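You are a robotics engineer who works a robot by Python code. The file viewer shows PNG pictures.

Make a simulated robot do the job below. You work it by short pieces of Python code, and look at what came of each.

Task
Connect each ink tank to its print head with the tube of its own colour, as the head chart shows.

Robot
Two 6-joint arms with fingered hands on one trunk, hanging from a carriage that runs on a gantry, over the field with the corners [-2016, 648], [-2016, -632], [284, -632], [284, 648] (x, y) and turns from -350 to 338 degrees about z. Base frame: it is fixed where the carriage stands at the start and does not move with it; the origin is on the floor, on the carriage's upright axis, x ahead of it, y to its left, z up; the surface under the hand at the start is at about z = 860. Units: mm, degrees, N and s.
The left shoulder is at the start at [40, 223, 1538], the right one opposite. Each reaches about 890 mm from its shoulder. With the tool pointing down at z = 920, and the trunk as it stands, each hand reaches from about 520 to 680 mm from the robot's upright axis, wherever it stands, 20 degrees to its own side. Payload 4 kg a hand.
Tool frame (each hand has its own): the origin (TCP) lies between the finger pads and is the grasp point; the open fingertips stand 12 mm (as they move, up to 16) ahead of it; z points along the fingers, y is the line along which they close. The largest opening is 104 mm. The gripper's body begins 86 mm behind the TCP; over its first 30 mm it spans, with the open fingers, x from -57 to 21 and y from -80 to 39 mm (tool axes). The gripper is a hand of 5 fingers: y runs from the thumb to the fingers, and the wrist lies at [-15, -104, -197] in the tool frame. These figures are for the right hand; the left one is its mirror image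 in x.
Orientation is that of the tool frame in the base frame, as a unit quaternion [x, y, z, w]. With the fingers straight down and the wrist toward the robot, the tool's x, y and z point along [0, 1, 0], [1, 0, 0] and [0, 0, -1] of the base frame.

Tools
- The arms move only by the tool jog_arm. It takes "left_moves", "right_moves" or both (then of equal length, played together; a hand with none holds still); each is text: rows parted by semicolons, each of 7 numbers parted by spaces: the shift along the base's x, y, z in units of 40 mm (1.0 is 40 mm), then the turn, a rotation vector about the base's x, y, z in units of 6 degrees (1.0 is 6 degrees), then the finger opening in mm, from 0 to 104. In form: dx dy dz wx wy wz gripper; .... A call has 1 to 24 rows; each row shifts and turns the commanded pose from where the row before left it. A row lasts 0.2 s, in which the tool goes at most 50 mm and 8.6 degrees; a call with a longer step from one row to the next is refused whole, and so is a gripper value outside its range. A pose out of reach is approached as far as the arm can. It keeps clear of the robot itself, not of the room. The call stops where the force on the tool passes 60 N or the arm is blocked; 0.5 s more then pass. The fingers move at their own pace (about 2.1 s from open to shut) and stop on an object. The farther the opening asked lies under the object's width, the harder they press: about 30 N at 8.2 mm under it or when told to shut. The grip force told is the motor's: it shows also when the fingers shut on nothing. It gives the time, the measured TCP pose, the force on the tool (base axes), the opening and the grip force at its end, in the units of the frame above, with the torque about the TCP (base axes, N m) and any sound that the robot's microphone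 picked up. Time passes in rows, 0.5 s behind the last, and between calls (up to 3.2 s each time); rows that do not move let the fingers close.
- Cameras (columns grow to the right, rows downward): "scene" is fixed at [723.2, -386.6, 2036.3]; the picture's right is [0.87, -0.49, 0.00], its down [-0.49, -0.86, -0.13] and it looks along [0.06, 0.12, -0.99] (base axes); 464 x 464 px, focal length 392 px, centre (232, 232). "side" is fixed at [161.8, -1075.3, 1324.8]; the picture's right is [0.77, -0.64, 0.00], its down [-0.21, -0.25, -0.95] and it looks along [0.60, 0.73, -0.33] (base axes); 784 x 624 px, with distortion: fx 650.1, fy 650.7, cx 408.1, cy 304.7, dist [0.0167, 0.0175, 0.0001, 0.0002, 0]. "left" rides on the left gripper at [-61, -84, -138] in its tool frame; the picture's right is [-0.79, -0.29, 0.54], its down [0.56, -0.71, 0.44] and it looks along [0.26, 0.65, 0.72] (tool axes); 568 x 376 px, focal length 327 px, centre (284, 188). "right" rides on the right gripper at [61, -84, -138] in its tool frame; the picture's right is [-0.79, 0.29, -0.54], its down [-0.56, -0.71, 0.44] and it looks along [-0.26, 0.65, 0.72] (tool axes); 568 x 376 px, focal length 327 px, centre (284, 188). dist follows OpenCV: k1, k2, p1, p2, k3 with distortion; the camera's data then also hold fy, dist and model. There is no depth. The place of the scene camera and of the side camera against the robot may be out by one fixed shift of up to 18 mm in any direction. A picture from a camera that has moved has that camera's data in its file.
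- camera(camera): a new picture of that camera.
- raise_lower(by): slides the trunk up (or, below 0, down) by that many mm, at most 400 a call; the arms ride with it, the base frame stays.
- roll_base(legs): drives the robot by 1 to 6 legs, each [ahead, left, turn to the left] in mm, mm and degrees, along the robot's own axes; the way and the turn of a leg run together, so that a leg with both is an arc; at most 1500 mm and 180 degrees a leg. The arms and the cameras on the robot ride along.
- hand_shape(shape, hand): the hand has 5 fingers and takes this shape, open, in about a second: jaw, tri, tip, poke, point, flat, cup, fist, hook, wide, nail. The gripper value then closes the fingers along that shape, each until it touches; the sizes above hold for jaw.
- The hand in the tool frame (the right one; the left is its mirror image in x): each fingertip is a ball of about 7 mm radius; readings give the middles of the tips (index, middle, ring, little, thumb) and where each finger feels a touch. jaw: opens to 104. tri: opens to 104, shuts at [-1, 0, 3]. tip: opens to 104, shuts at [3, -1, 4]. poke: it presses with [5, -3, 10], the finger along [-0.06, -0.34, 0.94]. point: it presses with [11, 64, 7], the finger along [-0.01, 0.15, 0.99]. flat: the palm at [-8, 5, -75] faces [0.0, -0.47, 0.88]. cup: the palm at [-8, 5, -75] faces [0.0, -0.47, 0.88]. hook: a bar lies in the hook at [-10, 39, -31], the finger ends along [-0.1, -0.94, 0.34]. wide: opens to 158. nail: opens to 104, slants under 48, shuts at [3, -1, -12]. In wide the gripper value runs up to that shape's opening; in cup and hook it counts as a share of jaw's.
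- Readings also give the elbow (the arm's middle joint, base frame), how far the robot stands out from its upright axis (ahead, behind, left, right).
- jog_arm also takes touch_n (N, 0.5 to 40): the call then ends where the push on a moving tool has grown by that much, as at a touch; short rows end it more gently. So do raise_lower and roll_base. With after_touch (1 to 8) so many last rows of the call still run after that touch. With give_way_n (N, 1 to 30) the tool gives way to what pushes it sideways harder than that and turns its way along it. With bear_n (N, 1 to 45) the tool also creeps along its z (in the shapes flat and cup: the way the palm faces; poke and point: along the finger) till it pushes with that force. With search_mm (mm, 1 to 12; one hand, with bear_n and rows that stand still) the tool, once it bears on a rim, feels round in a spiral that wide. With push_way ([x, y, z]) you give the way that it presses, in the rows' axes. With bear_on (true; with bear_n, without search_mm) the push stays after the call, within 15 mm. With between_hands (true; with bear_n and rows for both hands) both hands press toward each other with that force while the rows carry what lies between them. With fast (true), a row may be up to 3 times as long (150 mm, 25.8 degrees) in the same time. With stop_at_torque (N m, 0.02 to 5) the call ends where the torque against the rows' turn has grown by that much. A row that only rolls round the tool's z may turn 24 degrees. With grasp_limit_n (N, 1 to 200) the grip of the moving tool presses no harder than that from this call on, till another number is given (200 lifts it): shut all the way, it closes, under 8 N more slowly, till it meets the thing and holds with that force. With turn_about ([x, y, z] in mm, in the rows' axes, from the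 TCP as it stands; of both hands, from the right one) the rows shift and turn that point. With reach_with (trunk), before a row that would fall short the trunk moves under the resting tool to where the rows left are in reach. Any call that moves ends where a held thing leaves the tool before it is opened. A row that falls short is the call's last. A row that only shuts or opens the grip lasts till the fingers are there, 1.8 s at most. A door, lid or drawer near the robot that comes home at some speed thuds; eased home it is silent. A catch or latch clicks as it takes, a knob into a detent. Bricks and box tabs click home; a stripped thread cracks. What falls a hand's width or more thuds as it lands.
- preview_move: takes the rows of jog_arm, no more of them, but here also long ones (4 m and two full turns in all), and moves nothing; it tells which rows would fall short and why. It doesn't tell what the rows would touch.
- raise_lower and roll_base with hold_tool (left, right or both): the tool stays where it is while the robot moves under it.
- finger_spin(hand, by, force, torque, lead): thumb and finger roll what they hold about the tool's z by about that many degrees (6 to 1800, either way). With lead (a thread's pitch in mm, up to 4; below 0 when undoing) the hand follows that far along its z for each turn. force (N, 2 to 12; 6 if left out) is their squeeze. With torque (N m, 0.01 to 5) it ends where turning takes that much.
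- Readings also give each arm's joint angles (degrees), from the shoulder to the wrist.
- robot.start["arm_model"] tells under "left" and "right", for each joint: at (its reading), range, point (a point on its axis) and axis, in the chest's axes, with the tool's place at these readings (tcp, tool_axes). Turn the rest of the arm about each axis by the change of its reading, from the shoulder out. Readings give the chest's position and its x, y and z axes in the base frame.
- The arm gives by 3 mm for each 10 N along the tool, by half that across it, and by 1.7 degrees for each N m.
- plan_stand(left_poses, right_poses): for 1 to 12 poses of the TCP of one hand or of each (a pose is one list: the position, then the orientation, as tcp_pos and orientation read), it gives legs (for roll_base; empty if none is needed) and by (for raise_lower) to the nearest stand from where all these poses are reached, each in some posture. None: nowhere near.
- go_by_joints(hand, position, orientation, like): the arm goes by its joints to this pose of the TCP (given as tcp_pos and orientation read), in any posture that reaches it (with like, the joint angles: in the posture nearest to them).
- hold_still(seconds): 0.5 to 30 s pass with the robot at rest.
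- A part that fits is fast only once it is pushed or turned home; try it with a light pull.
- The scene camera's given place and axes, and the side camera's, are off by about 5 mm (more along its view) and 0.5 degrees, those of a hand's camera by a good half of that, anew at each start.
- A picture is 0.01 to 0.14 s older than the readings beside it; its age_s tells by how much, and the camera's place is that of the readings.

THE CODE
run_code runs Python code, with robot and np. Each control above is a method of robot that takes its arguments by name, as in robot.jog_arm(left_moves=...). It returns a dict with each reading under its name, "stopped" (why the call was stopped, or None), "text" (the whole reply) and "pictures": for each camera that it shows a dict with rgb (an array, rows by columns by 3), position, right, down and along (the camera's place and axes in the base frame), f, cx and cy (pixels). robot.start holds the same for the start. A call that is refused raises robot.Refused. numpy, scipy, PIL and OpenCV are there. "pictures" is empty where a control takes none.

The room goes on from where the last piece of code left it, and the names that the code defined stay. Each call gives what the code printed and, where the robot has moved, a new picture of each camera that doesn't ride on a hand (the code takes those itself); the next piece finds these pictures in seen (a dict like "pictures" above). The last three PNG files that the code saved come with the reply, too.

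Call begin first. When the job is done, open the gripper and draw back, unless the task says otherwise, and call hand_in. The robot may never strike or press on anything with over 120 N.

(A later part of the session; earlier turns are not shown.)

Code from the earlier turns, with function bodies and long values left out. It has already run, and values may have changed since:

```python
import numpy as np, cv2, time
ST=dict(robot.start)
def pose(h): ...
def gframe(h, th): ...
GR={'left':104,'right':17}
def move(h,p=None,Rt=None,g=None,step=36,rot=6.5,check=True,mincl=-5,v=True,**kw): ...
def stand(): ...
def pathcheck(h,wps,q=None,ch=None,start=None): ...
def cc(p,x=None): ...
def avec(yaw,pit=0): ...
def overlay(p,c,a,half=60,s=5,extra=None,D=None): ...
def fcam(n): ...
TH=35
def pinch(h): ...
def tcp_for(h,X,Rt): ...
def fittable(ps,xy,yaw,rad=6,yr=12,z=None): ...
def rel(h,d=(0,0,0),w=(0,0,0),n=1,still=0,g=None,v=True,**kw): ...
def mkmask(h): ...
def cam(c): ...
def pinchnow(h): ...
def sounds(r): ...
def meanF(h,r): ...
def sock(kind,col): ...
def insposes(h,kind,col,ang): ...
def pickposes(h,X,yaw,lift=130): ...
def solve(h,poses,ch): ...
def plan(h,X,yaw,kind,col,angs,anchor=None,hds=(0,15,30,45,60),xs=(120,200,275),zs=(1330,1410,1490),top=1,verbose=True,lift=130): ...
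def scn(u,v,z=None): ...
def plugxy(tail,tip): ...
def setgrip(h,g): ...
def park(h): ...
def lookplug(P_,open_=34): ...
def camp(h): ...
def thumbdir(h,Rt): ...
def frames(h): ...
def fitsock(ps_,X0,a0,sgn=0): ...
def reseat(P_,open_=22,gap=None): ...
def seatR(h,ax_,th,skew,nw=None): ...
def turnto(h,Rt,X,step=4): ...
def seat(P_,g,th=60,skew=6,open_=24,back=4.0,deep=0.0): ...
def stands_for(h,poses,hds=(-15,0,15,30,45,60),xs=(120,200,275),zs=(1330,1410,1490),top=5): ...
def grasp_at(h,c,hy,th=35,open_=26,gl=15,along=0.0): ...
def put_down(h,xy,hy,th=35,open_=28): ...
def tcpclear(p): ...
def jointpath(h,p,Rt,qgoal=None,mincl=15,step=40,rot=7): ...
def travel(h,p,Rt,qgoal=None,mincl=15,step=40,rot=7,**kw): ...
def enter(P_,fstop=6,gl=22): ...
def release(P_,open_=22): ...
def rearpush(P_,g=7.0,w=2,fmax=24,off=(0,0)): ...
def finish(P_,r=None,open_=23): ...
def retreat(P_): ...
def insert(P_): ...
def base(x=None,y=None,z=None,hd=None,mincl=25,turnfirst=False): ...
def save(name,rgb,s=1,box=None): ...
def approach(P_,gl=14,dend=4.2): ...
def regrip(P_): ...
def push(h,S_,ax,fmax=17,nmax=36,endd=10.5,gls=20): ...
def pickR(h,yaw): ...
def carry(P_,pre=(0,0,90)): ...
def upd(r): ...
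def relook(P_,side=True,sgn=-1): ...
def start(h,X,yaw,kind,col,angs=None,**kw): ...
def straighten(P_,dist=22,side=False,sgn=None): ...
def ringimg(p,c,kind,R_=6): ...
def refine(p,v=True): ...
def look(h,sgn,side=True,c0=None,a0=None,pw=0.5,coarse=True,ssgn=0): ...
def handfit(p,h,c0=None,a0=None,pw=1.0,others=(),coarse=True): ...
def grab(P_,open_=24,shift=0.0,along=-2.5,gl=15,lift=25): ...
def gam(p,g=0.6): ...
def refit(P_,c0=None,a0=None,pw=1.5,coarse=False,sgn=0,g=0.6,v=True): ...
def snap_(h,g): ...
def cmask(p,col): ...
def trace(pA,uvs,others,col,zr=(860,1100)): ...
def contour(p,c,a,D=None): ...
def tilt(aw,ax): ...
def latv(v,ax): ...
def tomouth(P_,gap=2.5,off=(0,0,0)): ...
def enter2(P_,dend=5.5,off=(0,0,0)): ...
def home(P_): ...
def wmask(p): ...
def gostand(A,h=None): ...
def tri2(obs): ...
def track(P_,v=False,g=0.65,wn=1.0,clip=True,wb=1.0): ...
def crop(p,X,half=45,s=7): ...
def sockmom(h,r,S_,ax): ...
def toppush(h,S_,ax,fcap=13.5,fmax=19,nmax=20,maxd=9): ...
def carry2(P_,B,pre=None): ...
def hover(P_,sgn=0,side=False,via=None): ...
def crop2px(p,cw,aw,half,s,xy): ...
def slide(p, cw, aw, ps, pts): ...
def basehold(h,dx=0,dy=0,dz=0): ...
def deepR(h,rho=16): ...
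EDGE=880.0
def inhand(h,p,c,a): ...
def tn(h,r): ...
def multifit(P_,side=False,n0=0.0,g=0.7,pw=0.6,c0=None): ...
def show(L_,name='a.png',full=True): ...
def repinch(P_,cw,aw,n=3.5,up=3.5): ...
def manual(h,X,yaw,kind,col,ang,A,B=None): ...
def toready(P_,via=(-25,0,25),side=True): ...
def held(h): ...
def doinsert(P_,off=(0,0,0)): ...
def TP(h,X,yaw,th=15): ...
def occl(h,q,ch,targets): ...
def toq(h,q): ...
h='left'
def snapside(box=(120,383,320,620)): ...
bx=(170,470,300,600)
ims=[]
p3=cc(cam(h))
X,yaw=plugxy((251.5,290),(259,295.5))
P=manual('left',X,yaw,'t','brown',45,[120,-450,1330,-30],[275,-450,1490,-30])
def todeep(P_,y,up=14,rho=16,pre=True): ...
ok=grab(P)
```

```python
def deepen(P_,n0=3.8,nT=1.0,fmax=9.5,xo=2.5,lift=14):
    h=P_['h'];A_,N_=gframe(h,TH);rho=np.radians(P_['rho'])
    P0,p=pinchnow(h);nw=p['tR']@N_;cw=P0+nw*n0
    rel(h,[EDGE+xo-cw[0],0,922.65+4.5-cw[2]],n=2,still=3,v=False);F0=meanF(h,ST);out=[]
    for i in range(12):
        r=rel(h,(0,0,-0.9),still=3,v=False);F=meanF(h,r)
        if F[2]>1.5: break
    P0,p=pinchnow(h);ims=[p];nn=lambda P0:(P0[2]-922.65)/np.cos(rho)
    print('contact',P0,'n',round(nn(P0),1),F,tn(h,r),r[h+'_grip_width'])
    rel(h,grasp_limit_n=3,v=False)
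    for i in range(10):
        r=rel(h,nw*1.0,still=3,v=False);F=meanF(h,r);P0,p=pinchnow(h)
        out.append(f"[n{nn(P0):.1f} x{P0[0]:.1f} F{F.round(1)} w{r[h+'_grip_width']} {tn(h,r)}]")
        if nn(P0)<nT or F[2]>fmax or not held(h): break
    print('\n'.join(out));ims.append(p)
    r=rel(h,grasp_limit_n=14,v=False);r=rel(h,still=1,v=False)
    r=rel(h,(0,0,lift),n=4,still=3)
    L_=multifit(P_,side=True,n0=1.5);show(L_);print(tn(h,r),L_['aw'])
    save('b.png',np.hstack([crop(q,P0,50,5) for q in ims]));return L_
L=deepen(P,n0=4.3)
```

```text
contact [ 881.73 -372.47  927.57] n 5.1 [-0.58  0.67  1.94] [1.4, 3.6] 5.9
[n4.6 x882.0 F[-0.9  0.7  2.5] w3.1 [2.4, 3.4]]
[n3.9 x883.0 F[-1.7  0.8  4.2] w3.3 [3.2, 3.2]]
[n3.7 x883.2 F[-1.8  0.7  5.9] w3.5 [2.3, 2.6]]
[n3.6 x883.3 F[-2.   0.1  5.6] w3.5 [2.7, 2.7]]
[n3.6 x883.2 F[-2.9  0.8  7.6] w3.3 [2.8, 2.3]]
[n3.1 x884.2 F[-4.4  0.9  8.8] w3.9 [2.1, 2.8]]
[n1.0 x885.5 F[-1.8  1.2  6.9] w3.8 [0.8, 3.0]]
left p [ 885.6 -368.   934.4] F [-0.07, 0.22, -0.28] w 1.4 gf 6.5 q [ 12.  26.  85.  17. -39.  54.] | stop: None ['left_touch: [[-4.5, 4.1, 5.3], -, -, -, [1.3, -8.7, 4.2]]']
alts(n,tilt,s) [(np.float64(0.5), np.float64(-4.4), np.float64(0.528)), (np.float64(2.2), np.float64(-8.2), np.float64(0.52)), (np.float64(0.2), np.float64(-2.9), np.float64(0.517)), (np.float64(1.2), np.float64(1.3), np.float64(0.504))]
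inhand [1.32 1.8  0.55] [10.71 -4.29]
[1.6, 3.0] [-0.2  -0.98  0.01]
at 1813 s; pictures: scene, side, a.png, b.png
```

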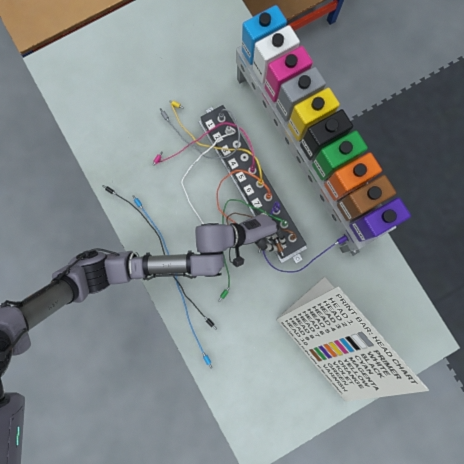

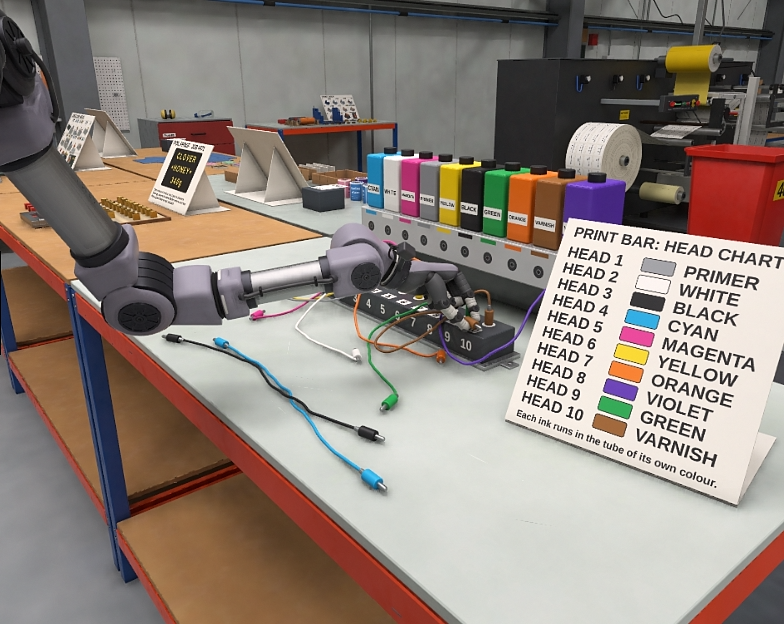

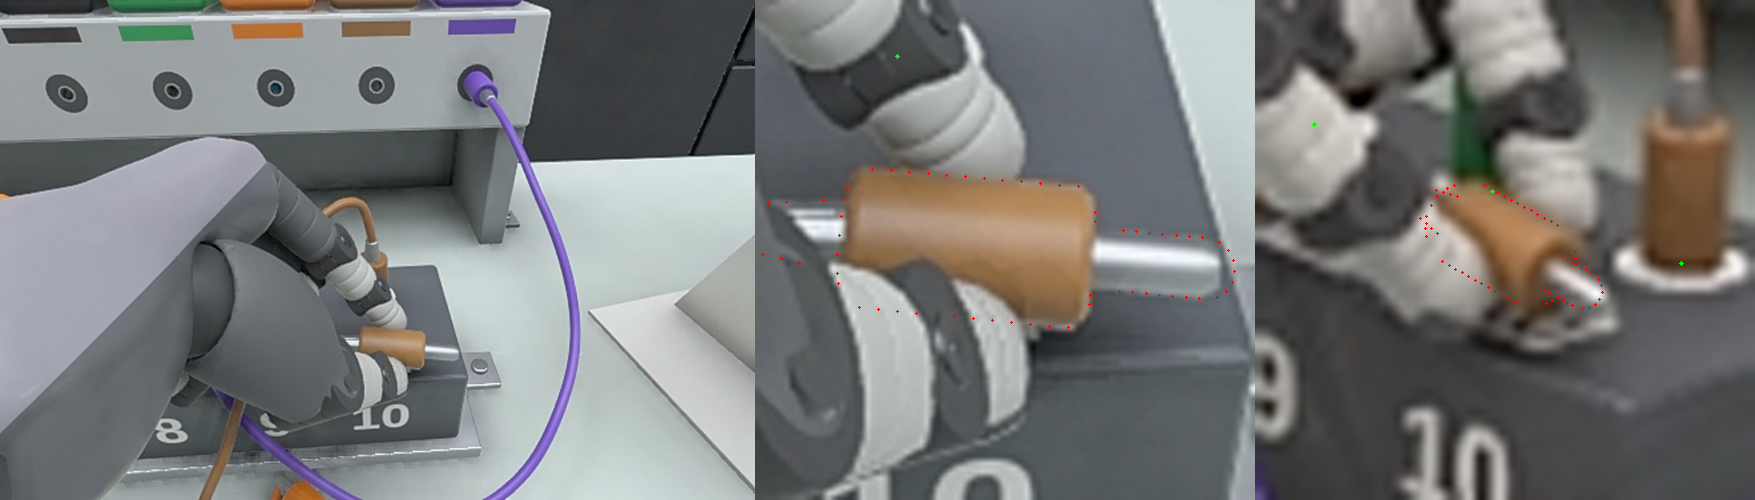

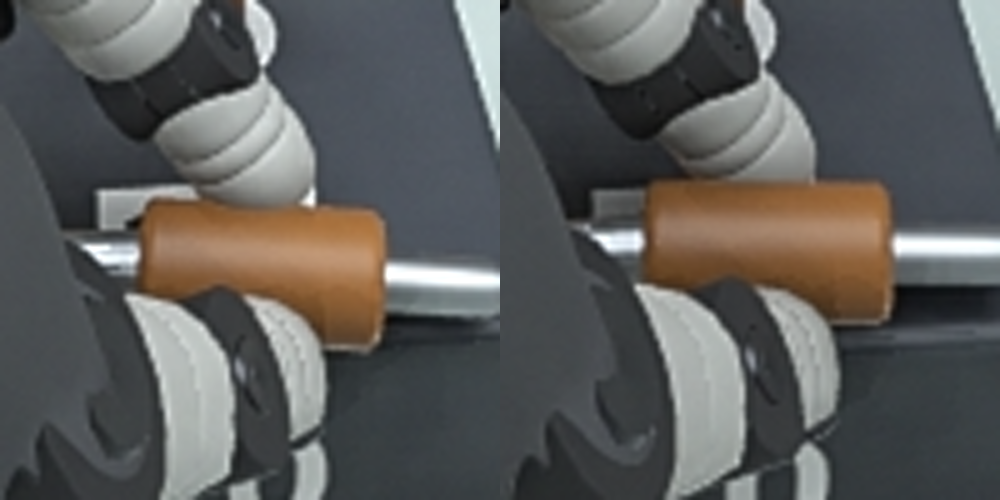

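```python
A_,N_=gframe(h,TH);B_=np.c_[A_,np.cross(N_,A_),N_]
def ft(r):
    f=np.array(r[h+'_fingertips']);return np.r_[(f[0]-pinch(h))@B_,(f[4]-pinch(h))@B_].round(1)
print(ft(ST),ST[h+'_grip_width'],ST[h+'_grip_force'])
ims=[]
def st_(r,tag=''):
    P0,p=pinchnow(h);ims.append(cv2.resize(p['rgb'][215:300,250:350],None,fx=3,fy=3,interpolation=cv2.INTER_CUBIC))
    print(tag,f"n{(P0[2]-922.65)/0.961:.1f} x{P0[0]:.1f} F{meanF(h,r).round(1)} w{r[h+'_grip_width']} g{r[h+'_grip_force']} {tn(h,r)} ft{ft(r)}");return P0,p
P0,p=st_(ST,'start');nw=p['tR']@N_
r=rel(h,[-1.5,0,928-P0[2]],n=3,still=3,v=False);P0,p=st_(r)
for i in range(8):
    r=rel(h,nw*1.3,still=3,v=False);P0,p=st_(r)
    if meanF(h,r)[2]>9 or P0[2]<923.2: break
def sheet(ims,n=5):
    ims=ims+[ims[0]*0]*(-len(ims)%n);return np.vstack([np.hstack(ims[i:i+n]) for i in range(0,len(ims),n)])
save('a.png',sheet(ims))
```

```text
[ 0.6 -9.5  1.2 -1.7 13.8  2.5] 1.4 6.5
start n11.2 x884.4 F[-0.1  0.2 -0.3] w1.4 g6.5 [1.6, 3.0] ft[ 0.6 -9.5  1.2 -1.7 13.8  2.5]
 n5.5 x883.0 F[-0.1  0.3  0. ] w1.4 g6.2 [1.6, 2.6] ft[ 0.6 -9.5  1.2 -1.7 13.8  2.5]
 n4.9 x883.0 F[-0.2 -0.4  0.1] w1.4 g6.8 [2.2, 3.1] ft[ 0.6 -9.5  1.2 -1.7 13.8  2.5]
 n3.5 x883.9 F[ 0.1 -0.1  0.3] w1.4 g6.7 [2.2, 2.1] ft[ 0.6 -9.5  1.2 -1.7 13.8  2.5]
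 n2.7 x883.7 F[-0.5  0.5  1.5] w1.4 g6.2 [2.0, 3.3] ft[ 0.6 -9.5  1.2 -1.7 13.8  2.5]
 n2.3 x884.6 F[-1.2  0.5  3.6] w0.2 g14.2 [1.0, 2.8] ft[ 0.6 -9.5  1.2 -2.1 12.8  3.7]
 n1.9 x884.7 F[-1.4 -0.2  4.5] w0.2 g13.9 [0.7, 2.5] ft[ 0.6 -9.5  1.2 -2.4 13.3  3. ]
 n1.7 x884.9 F[-2.4  0.   6.1] w0.2 g13.6 [0.5, 3.7] ft[ 0.6 -9.5  1.2 -2.4 13.3  3. ]
 n1.3 x885.7 F[-2.6  0.1  7.7] w0.2 g14.4 [0.9, 3.0] ft[ 0.6 -9.5  1.2 -2.4 13.3  3. ]
 n0.4 x886.1 F[-3.6 -0.4  9.3] w0.2 g14.0 [1.0, 3.5] ft[ 0.6 -9.5  1.2 -2.4 13.3  3. ]
at 1827 s; pictures: scene, side, a.png
```

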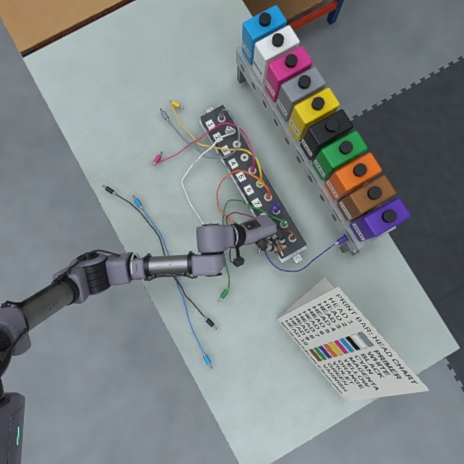

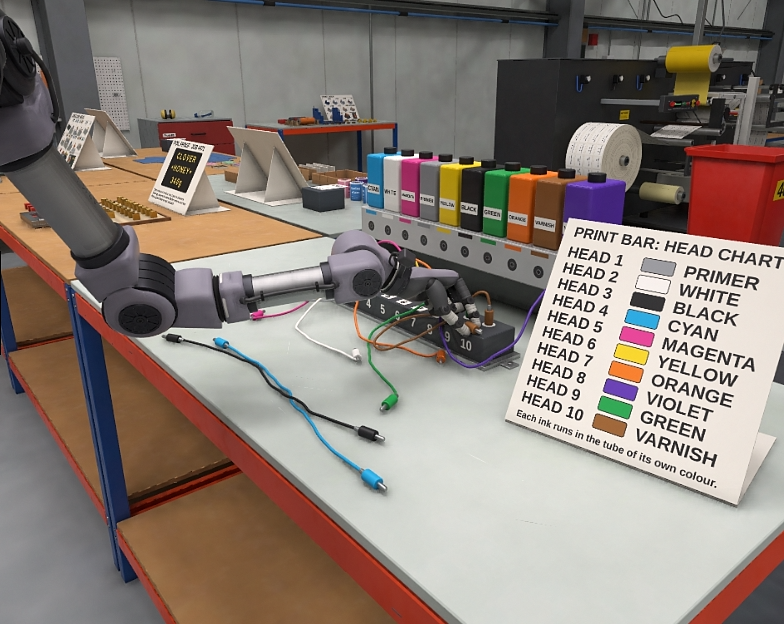

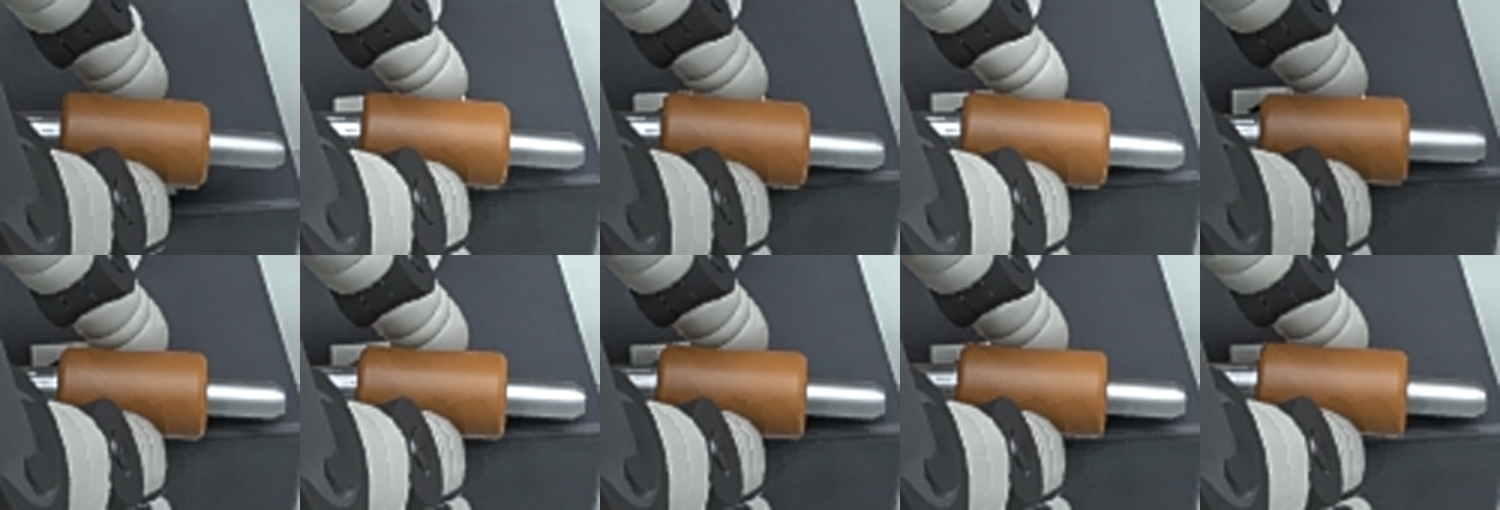

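```python
ims=[]
for i in range(4):
    r=rel(h,-nw*1.5,still=2,v=False);st_(r)
r=rel(h,(-10,0,25),n=4,still=2,v=False);st_(r)
save('b.png',sheet(ims))
L=multifit(P,side=True,n0=2);show(L);print(L['aw'])
```

```text
n-0.3 x885.7 F[-0.9 -0.8  5.8] w0.2 g14.4 [0.7, 2.9] ft[ 0.6 -9.5  1.2 -2.3 11.8  2.7]
 n0.2 x885.4 F[-0.5 -1.1  3. ] w0.2 g14.3 [1.5, 2.8] ft[ 0.6 -9.5  1.2 -2.9 12.6  3.3]
 n0.4 x884.7 F[-0.3 -0.   1.2] w0.4 g6.1 [0.7, 2.6] ft[ 0.6 -9.5  1.2 -3.8 13.7  3.4]
 n2.2 x884.5 F[-0.2  0.   0.1] w0.0 g7.0 [1.8, 2.1] ft[ 0.6 -9.5  1.2 -3.8 13.7  3.4]
 n27.8 x873.4 F[-0.4  0.2 -0.5] w0.0 g6.0 [0.5, 2.4] ft[ 0.6 -9.5  1.2 -3.8 13.7  3.4]
alts(n,tilt,s) [(np.float64(-0.8), np.float64(-4.0), np.float64(0.49)), (np.float64(-0.9), np.float64(-5.0), np.float64(0.489)), (np.float64(-1.4), np.float64(0.8), np.float64(0.485)), (np.float64(-0.4), np.float64(-6.9), np.float64(0.485))]
inhand [ 0.4   4.06 -0.76] [ 3.56 -4.  ]
[-0.08 -1.    0.04]
at 1836 s; pictures: scene, side, b.png, a.png
```

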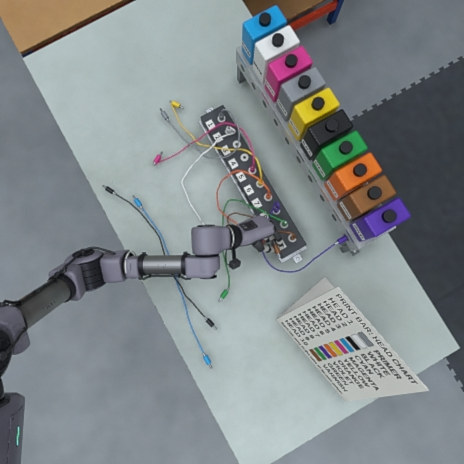

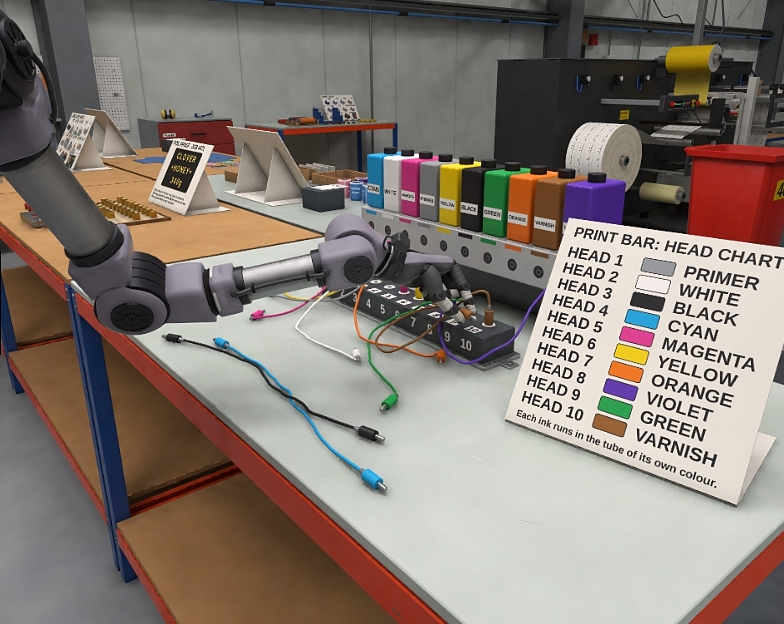

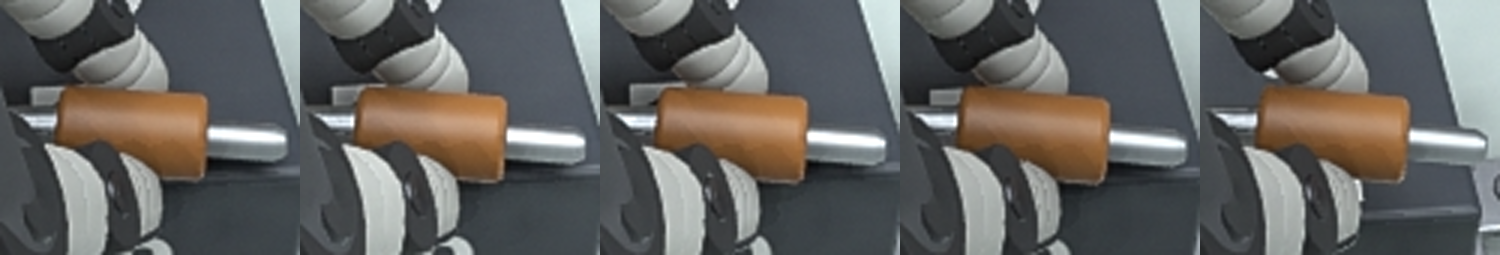

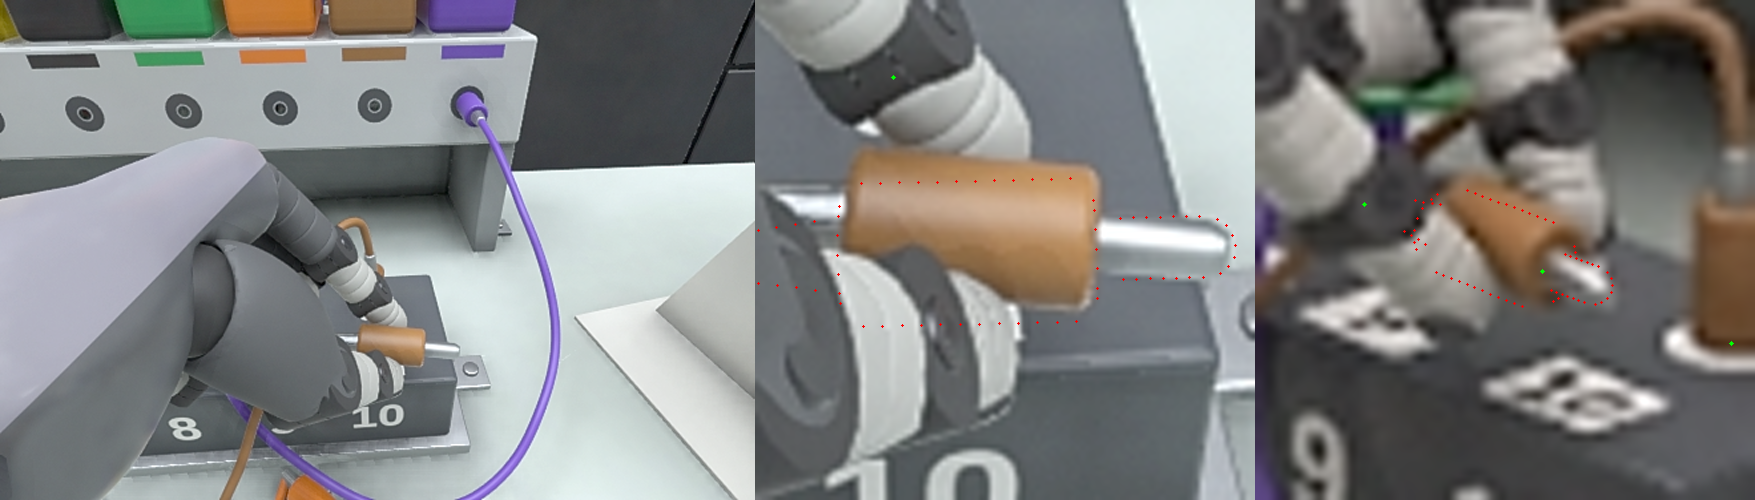

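```python
ims=[]
P0,p=pinchnow(h);r=rel(h,[885.5-P0[0],0,928-P0[2]],n=4,still=3,v=False);P0,p=st_(r)
for i in range(8):
    r=rel(h,(0,0,-0.9),still=3,v=False)
    if meanF(h,r)[2]>1.0: break
P0,p=st_(r,'contact')
GR[h]=15;r=rel(h,still=1,v=False);r=rel(h,still=3,v=False);P0,p=st_(r,'open')
save('a.png',np.hstack(ims+[crop(fcam('side'),P0,32,4)[:255]]),1.4)
```

```text
n6.6 x885.5 F[ 0.1 -0.2  0.4] w0.0 g6.5 [-0.3, 2.1] ft[ 0.6 -9.5  1.2 -3.8 13.7  3.4]
contact n5.2 x886.2 F[-1.4  0.2  1.8] w0.0 g14.2 [0.5, 3.4] ft[ 0.9 -8.5  0.6 -5.1 12.4  3.7]
open n4.7 x886.7 F[-0.2  0.1  0.3] w17.6 g0.0 [None, None] ft[ -0.7 -16.   -0.7   0.1  15.    1.2]
at 1842 s; pictures: scene, side, a.png
```

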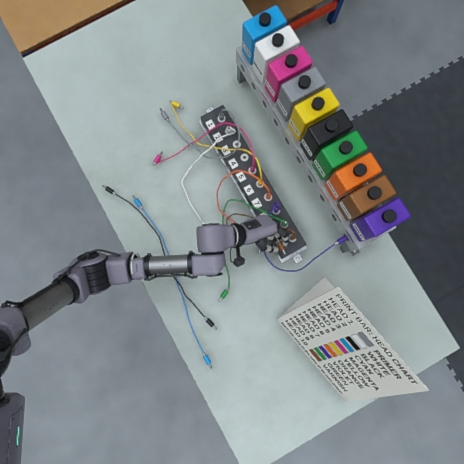

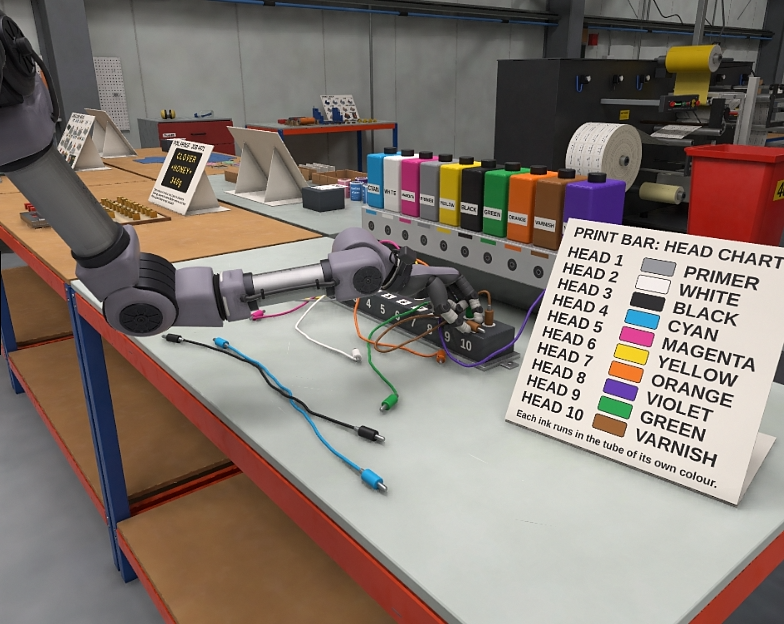

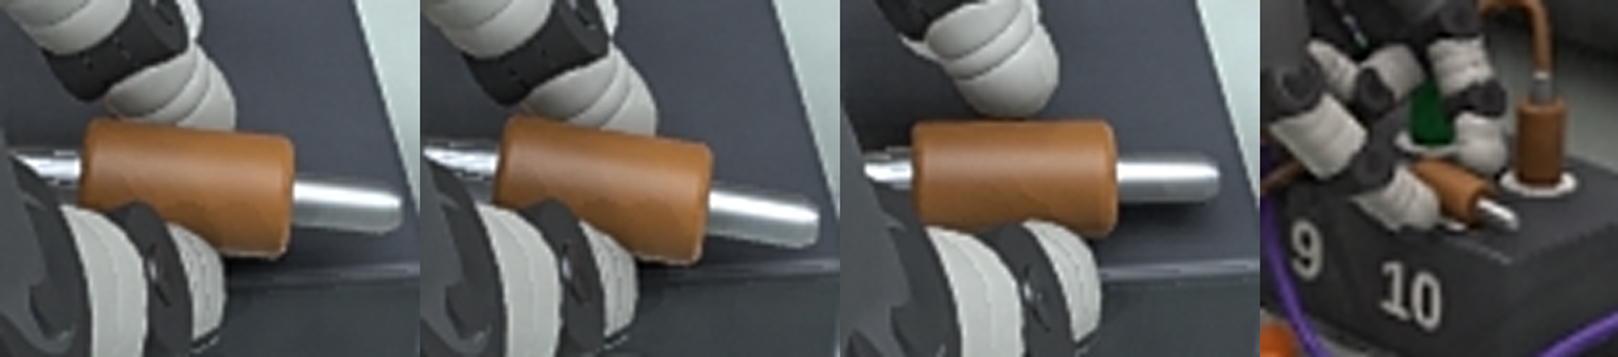

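```python
P0,p=pinchnow(h);p['mask']=mkmask(h);p['sgn']=0;p['k']=35
c,y,s=fittable([gam(p,.8)],[888,P0[1]-2],-95,rad=6,yr=12,z=922.65);print(c,y,s,'pinch',P0)
ims=[cv2.resize(overlay(p,c,avec(y),42,3),(300,255))]
G=np.array([min(c[0],884.5),c[1]+2.5,922.65])-nw*1.6
print(G-P0)
r=rel(h,[G[0]-P0[0],G[1]-P0[1],0],n=2,still=2,v=False);P0,p=st_(r)
for i in range(6):
    r=rel(h,(0,0,max(-1.2,G[2]-P0[2])),still=3,v=False);P0,p=st_(r)
    if meanF(h,r)[2]>1.5 or P0[2]<G[2]+0.4: break
save('a.png',sheet(ims,4),1.3)
```

```text
[ 891.35 -372.76  922.65] -95.7769580188031 0.32417693334881137 pinch [ 886.65 -373.    927.17]
[-2.59  2.72 -2.98]
 n3.6 x882.3 F[0.2 0.2 0.2] w17.6 g0.0 [None, None] ft[ -0.7 -16.   -0.7   0.1  15.    1.2]
 n2.5 x883.2 F[-0.3 -0.1  0.4] w17.6 g0.1 [None, None] ft[ -0.7 -16.   -0.7   0.1  15.    1.2]
 n1.4 x883.7 F[ 0.  -0.5  0.4] w17.6 g0.1 [None, None] ft[ -0.7 -16.   -0.7   0.1  15.    1.2]
at 1845 s; pictures: scene, side, a.png
```

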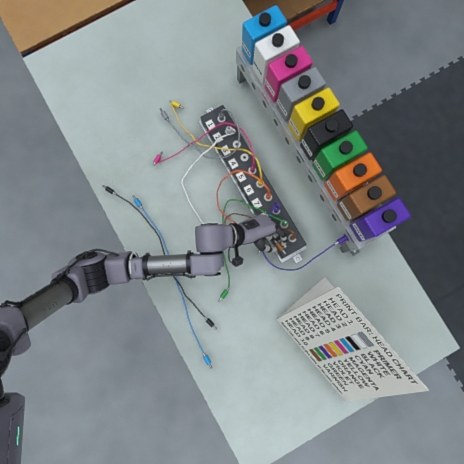

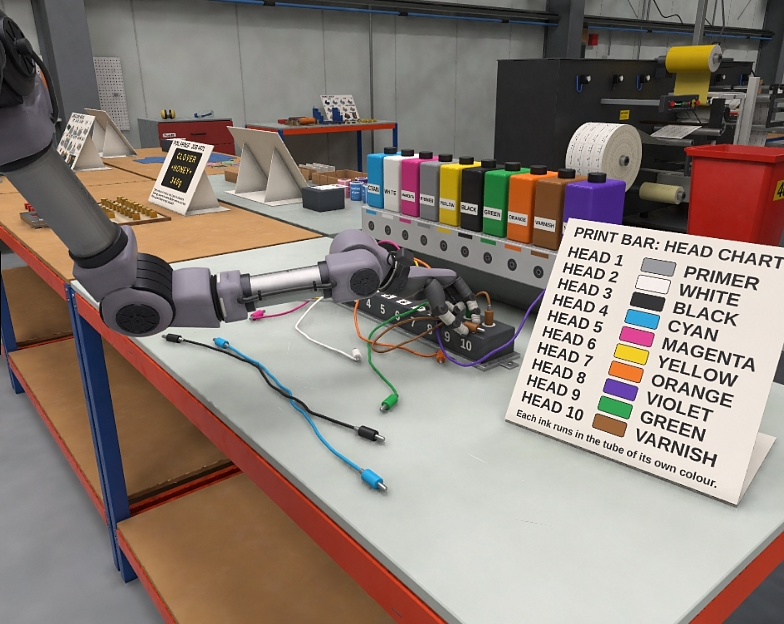

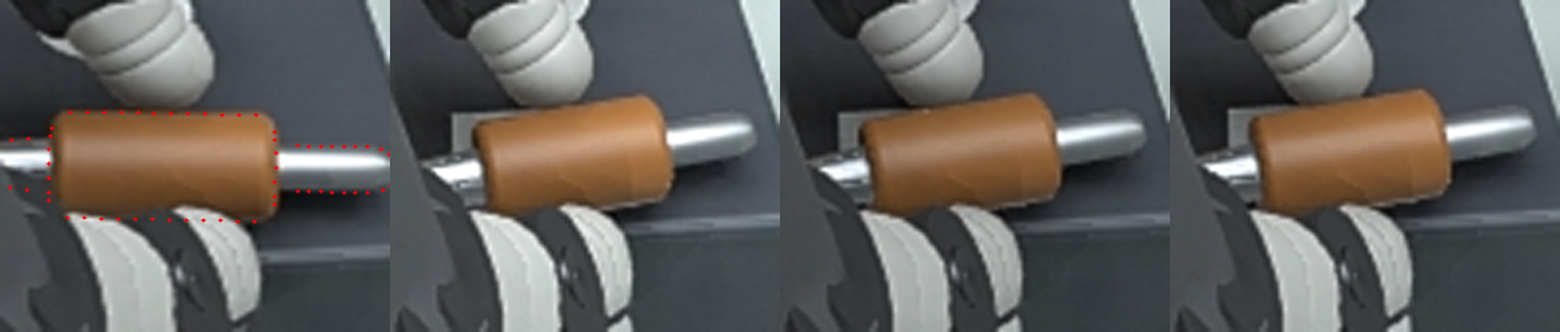

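```python
ims=[]
GR[h]=0;r=rel(h,grasp_limit_n=15,v=False);r=rel(h,still=2,v=False);st_(r,'closed')
r=rel(h,(0,0,8),n=3,still=2,v=False);st_(r,'up')
r=rel(h,(-12,0,22),n=3,still=2,v=False);st_(r,'up')
save('b.png',sheet(ims,3),1.3)
L=multifit(P,side=True,n0=1.5);show(L);print(L['aw'])
```

```text
closed n2.0 x883.9 F[ 0.3 -0.4  2. ] w8.7 g14.9 [1.2, 1.7] ft[ -0.3 -12.2  -0.1  -3.8  11.4   1.9]
up n9.8 x883.9 F[-0.2 -0.1 -0.2] w8.8 g14.6 [0.6, 1.7] ft[ -0.5 -11.   -0.2  -4.2  11.4   2.5]
up n33.0 x871.6 F[ 0.  -0.1 -0.2] w8.8 g15.1 [-0.2, 2.6] ft[ -0.5 -11.   -0.2  -5.1  11.    1.7]
alts(n,tilt,s) [(np.float64(3.6), np.float64(4.7), np.float64(0.527)), (np.float64(1.1), np.float64(5.8), np.float64(0.526)), (np.float64(3.0), np.float64(-1.2), np.float64(0.525)), (np.float64(4.0), np.float64(3.4), np.float64(0.525))]
inhand [-0.06 -2.18  3.64] [9.11 4.66]
[-0.14 -0.98 -0.13]
at 1850 s; pictures: scene, side, b.png, a.png
```

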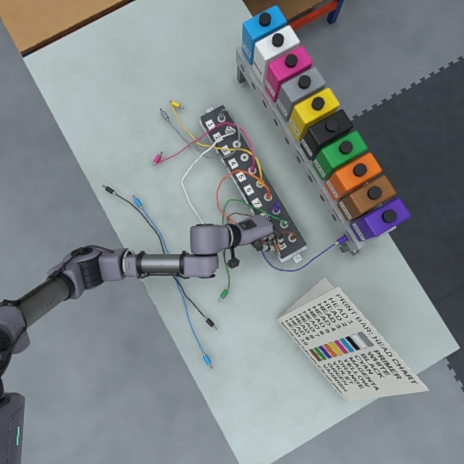

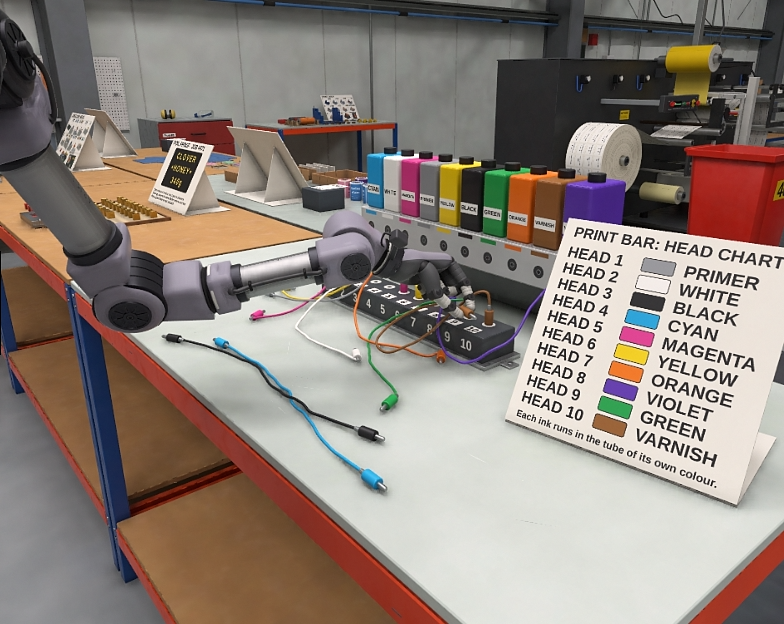

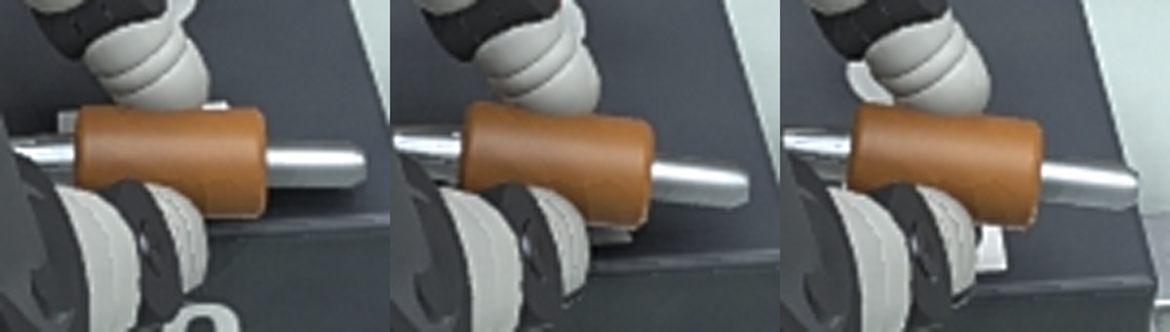

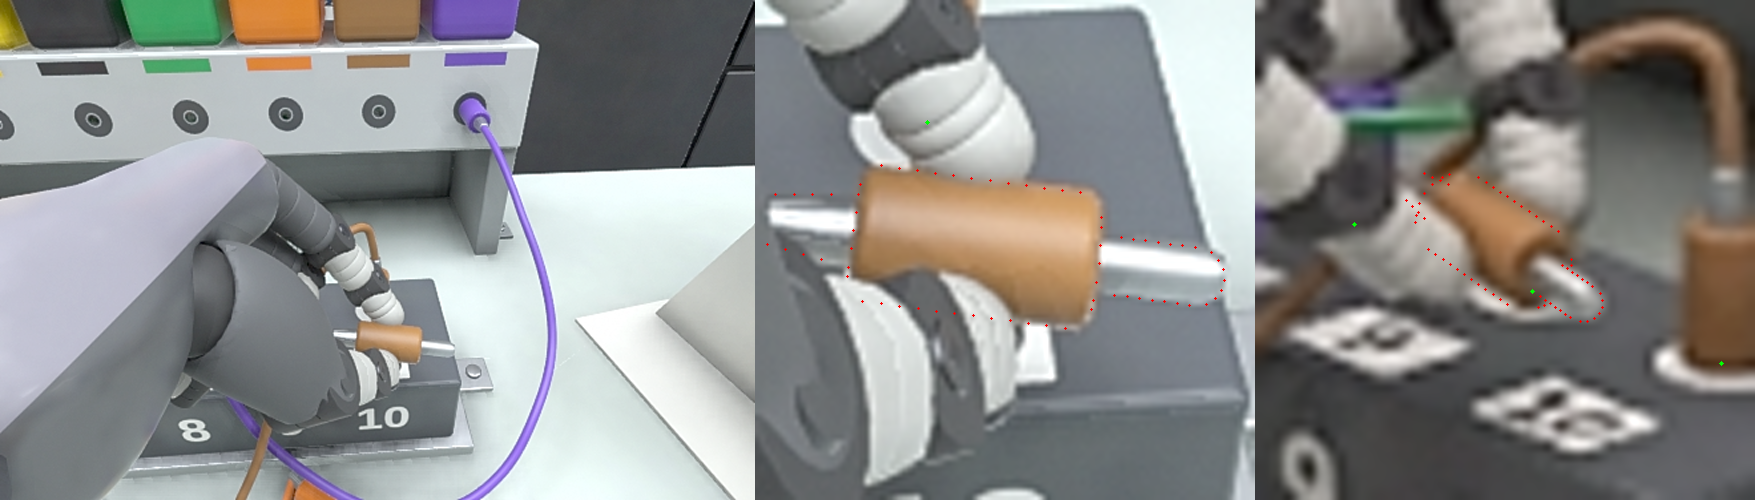

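```python
ims=[]
r=rel(h,still=2,v=False,grasp_limit_n=10);st_(r,'10N')
IP=insposes(h,'t','brown',45);print([p.round() for p,_ in IP])
r=rel(h,(-35,0,45),n=5,v=False);st_(r)
basehold(h,dz=110)
st_(ST)
# turn toward the tank's orientation in front of the bar
Rt=IP[0][1];Xm=tcp_for(h,[830,-385,1040],Rt)
print(pathcheck(h,[(Xm,Rt)]))
save('b.png',sheet(ims,3),1.3)
```

```text
10N n33.1 x871.5 F[-0.4  0.1  0.1] w7.2 g10.0 [0.3, 2.2] ft[ -0.5 -11.   -0.2  -3.   10.8   3.2]
[array([ 906., -378., 1075.]), array([ 981., -378.,  990.]), array([1025., -378.,  990.])]
 n80.3 x837.2 F[ 0.2 -0.2 -0.4] w7.8 g9.9 [1.1, 2.0] ft[ -0.5 -11.   -0.2  -3.   10.8   3.2]
None
stand [ 118.5 -455.1 1436.5  -29.6] [ 838.6 -368.7 1000.5]
 n79.2 x837.6 F[ 0.  -0.5 -0.4] w7.8 g10.1 [-0.0, 2.4] ft[ -0.5 -11.   -0.2  -3.   10.8   3.2]
{'ok': True, 'm': 19, 'cl': 95, 'sm': 70, 'j2': 16, 'q': array([ 21.,  17.,  91.,  10., -96., 152.])}
at 1855 s; pictures: scene, side, b.png
```

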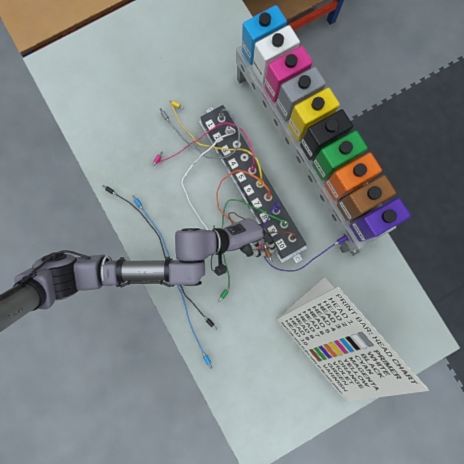

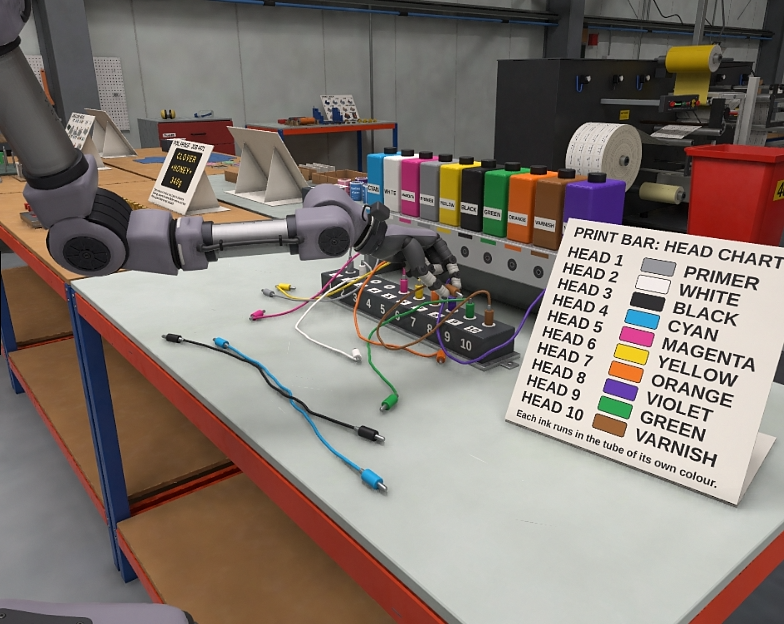

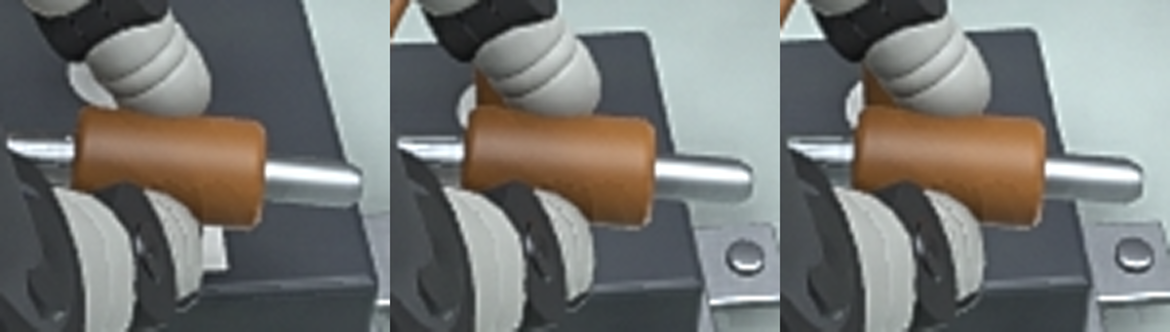

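```python
ims=[]
travel(h,Xm,Rt,step=18,rot=4.5);st_(ST)
basehold(h,dz=54)
base(x=200)
print(pose(h)[0]);basehold(h,dx=75);st_(ST)
print(stand())
save('b.png',sheet(ims,3),1.3)
if held(h):
    P['B']=stand();L=toready(P,via=(-5,0,0),side=True)
```

```text
left p [ 823.6 -383.7 1041.3] F [0.3, 0.3, -1.0] w 7.7 gf 10.2 q [ 21.  17.  92.  10. -96. 152.] | stop: None ['left_touch: [[-5.1, 7.3, 4.0], -, -, -, [1.6, -6.1, 3.8]]']
 n123.3 x827.9 F[ 0.3  0.3 -1. ] w7.7 g10.2 [0.5, 3.0] ft[ -0.3 -12.1  -0.4  -5.4  10.8   2.7]
None
stand [ 118.6 -455.1 1494.   -29.6] [ 824.1 -384.1 1040.9]
stand [ 197.5 -454.7 1493.1  -29.7]
[ 905.  -384.6 1040.5]
None
stand [ 267.9 -451.9 1493.5  -29.7] [ 904.  -383.  1041.8]
 n123.3 x908.7 F[-0.7  0.2  0.1] w7.3 g9.9 [0.5, 2.9] ft[ -0.3 -12.1  -0.4  -4.2  11.8   2.8]
[ 267.9 -451.9 1493.5  -29.7]
left p [ 905.8 -380.6 1074.6] F [0.5, 1.0, -1.3] w 7.3 gf 9.8 q [  8.  14. 106.   8. -97. 155.] | stop: None ['left_touch: [[-4.8, 6.4, 3.8], -, -, -, [2.2, -6.1, 3.1]]']
left p [ 975.6 -377.7  989.4] F [-0.08, 0.2, -0.26] w 7.8 gf 9.8 q [ 17.  14.  78.   8. -78. 151.] | stop: None ['left_touch: [[-3.5, 6.8, 3.3], -, -, -, [2.3, -6.3, 2.9]]']
alts(n,tilt,s) [(np.float64(4.5), np.float64(4.8), np.float64(0.521)), (np.float64(4.5), np.float64(4.8), np.float64(0.521)), (np.float64(3.0), np.float64(-2.1), np.float64(0.486)), (np.float64(2.9), np.float64(-2.0), np.float64(0.485))]
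inhand [ 0.17 -2.54  4.47] [11.2   4.68]
[0.7, 2.6] tip-S [-36.66  -6.16  -2.69] [ 0.98 -0.19  0.08]
at 1872 s; pictures: scene, side, b.png, a.png
```

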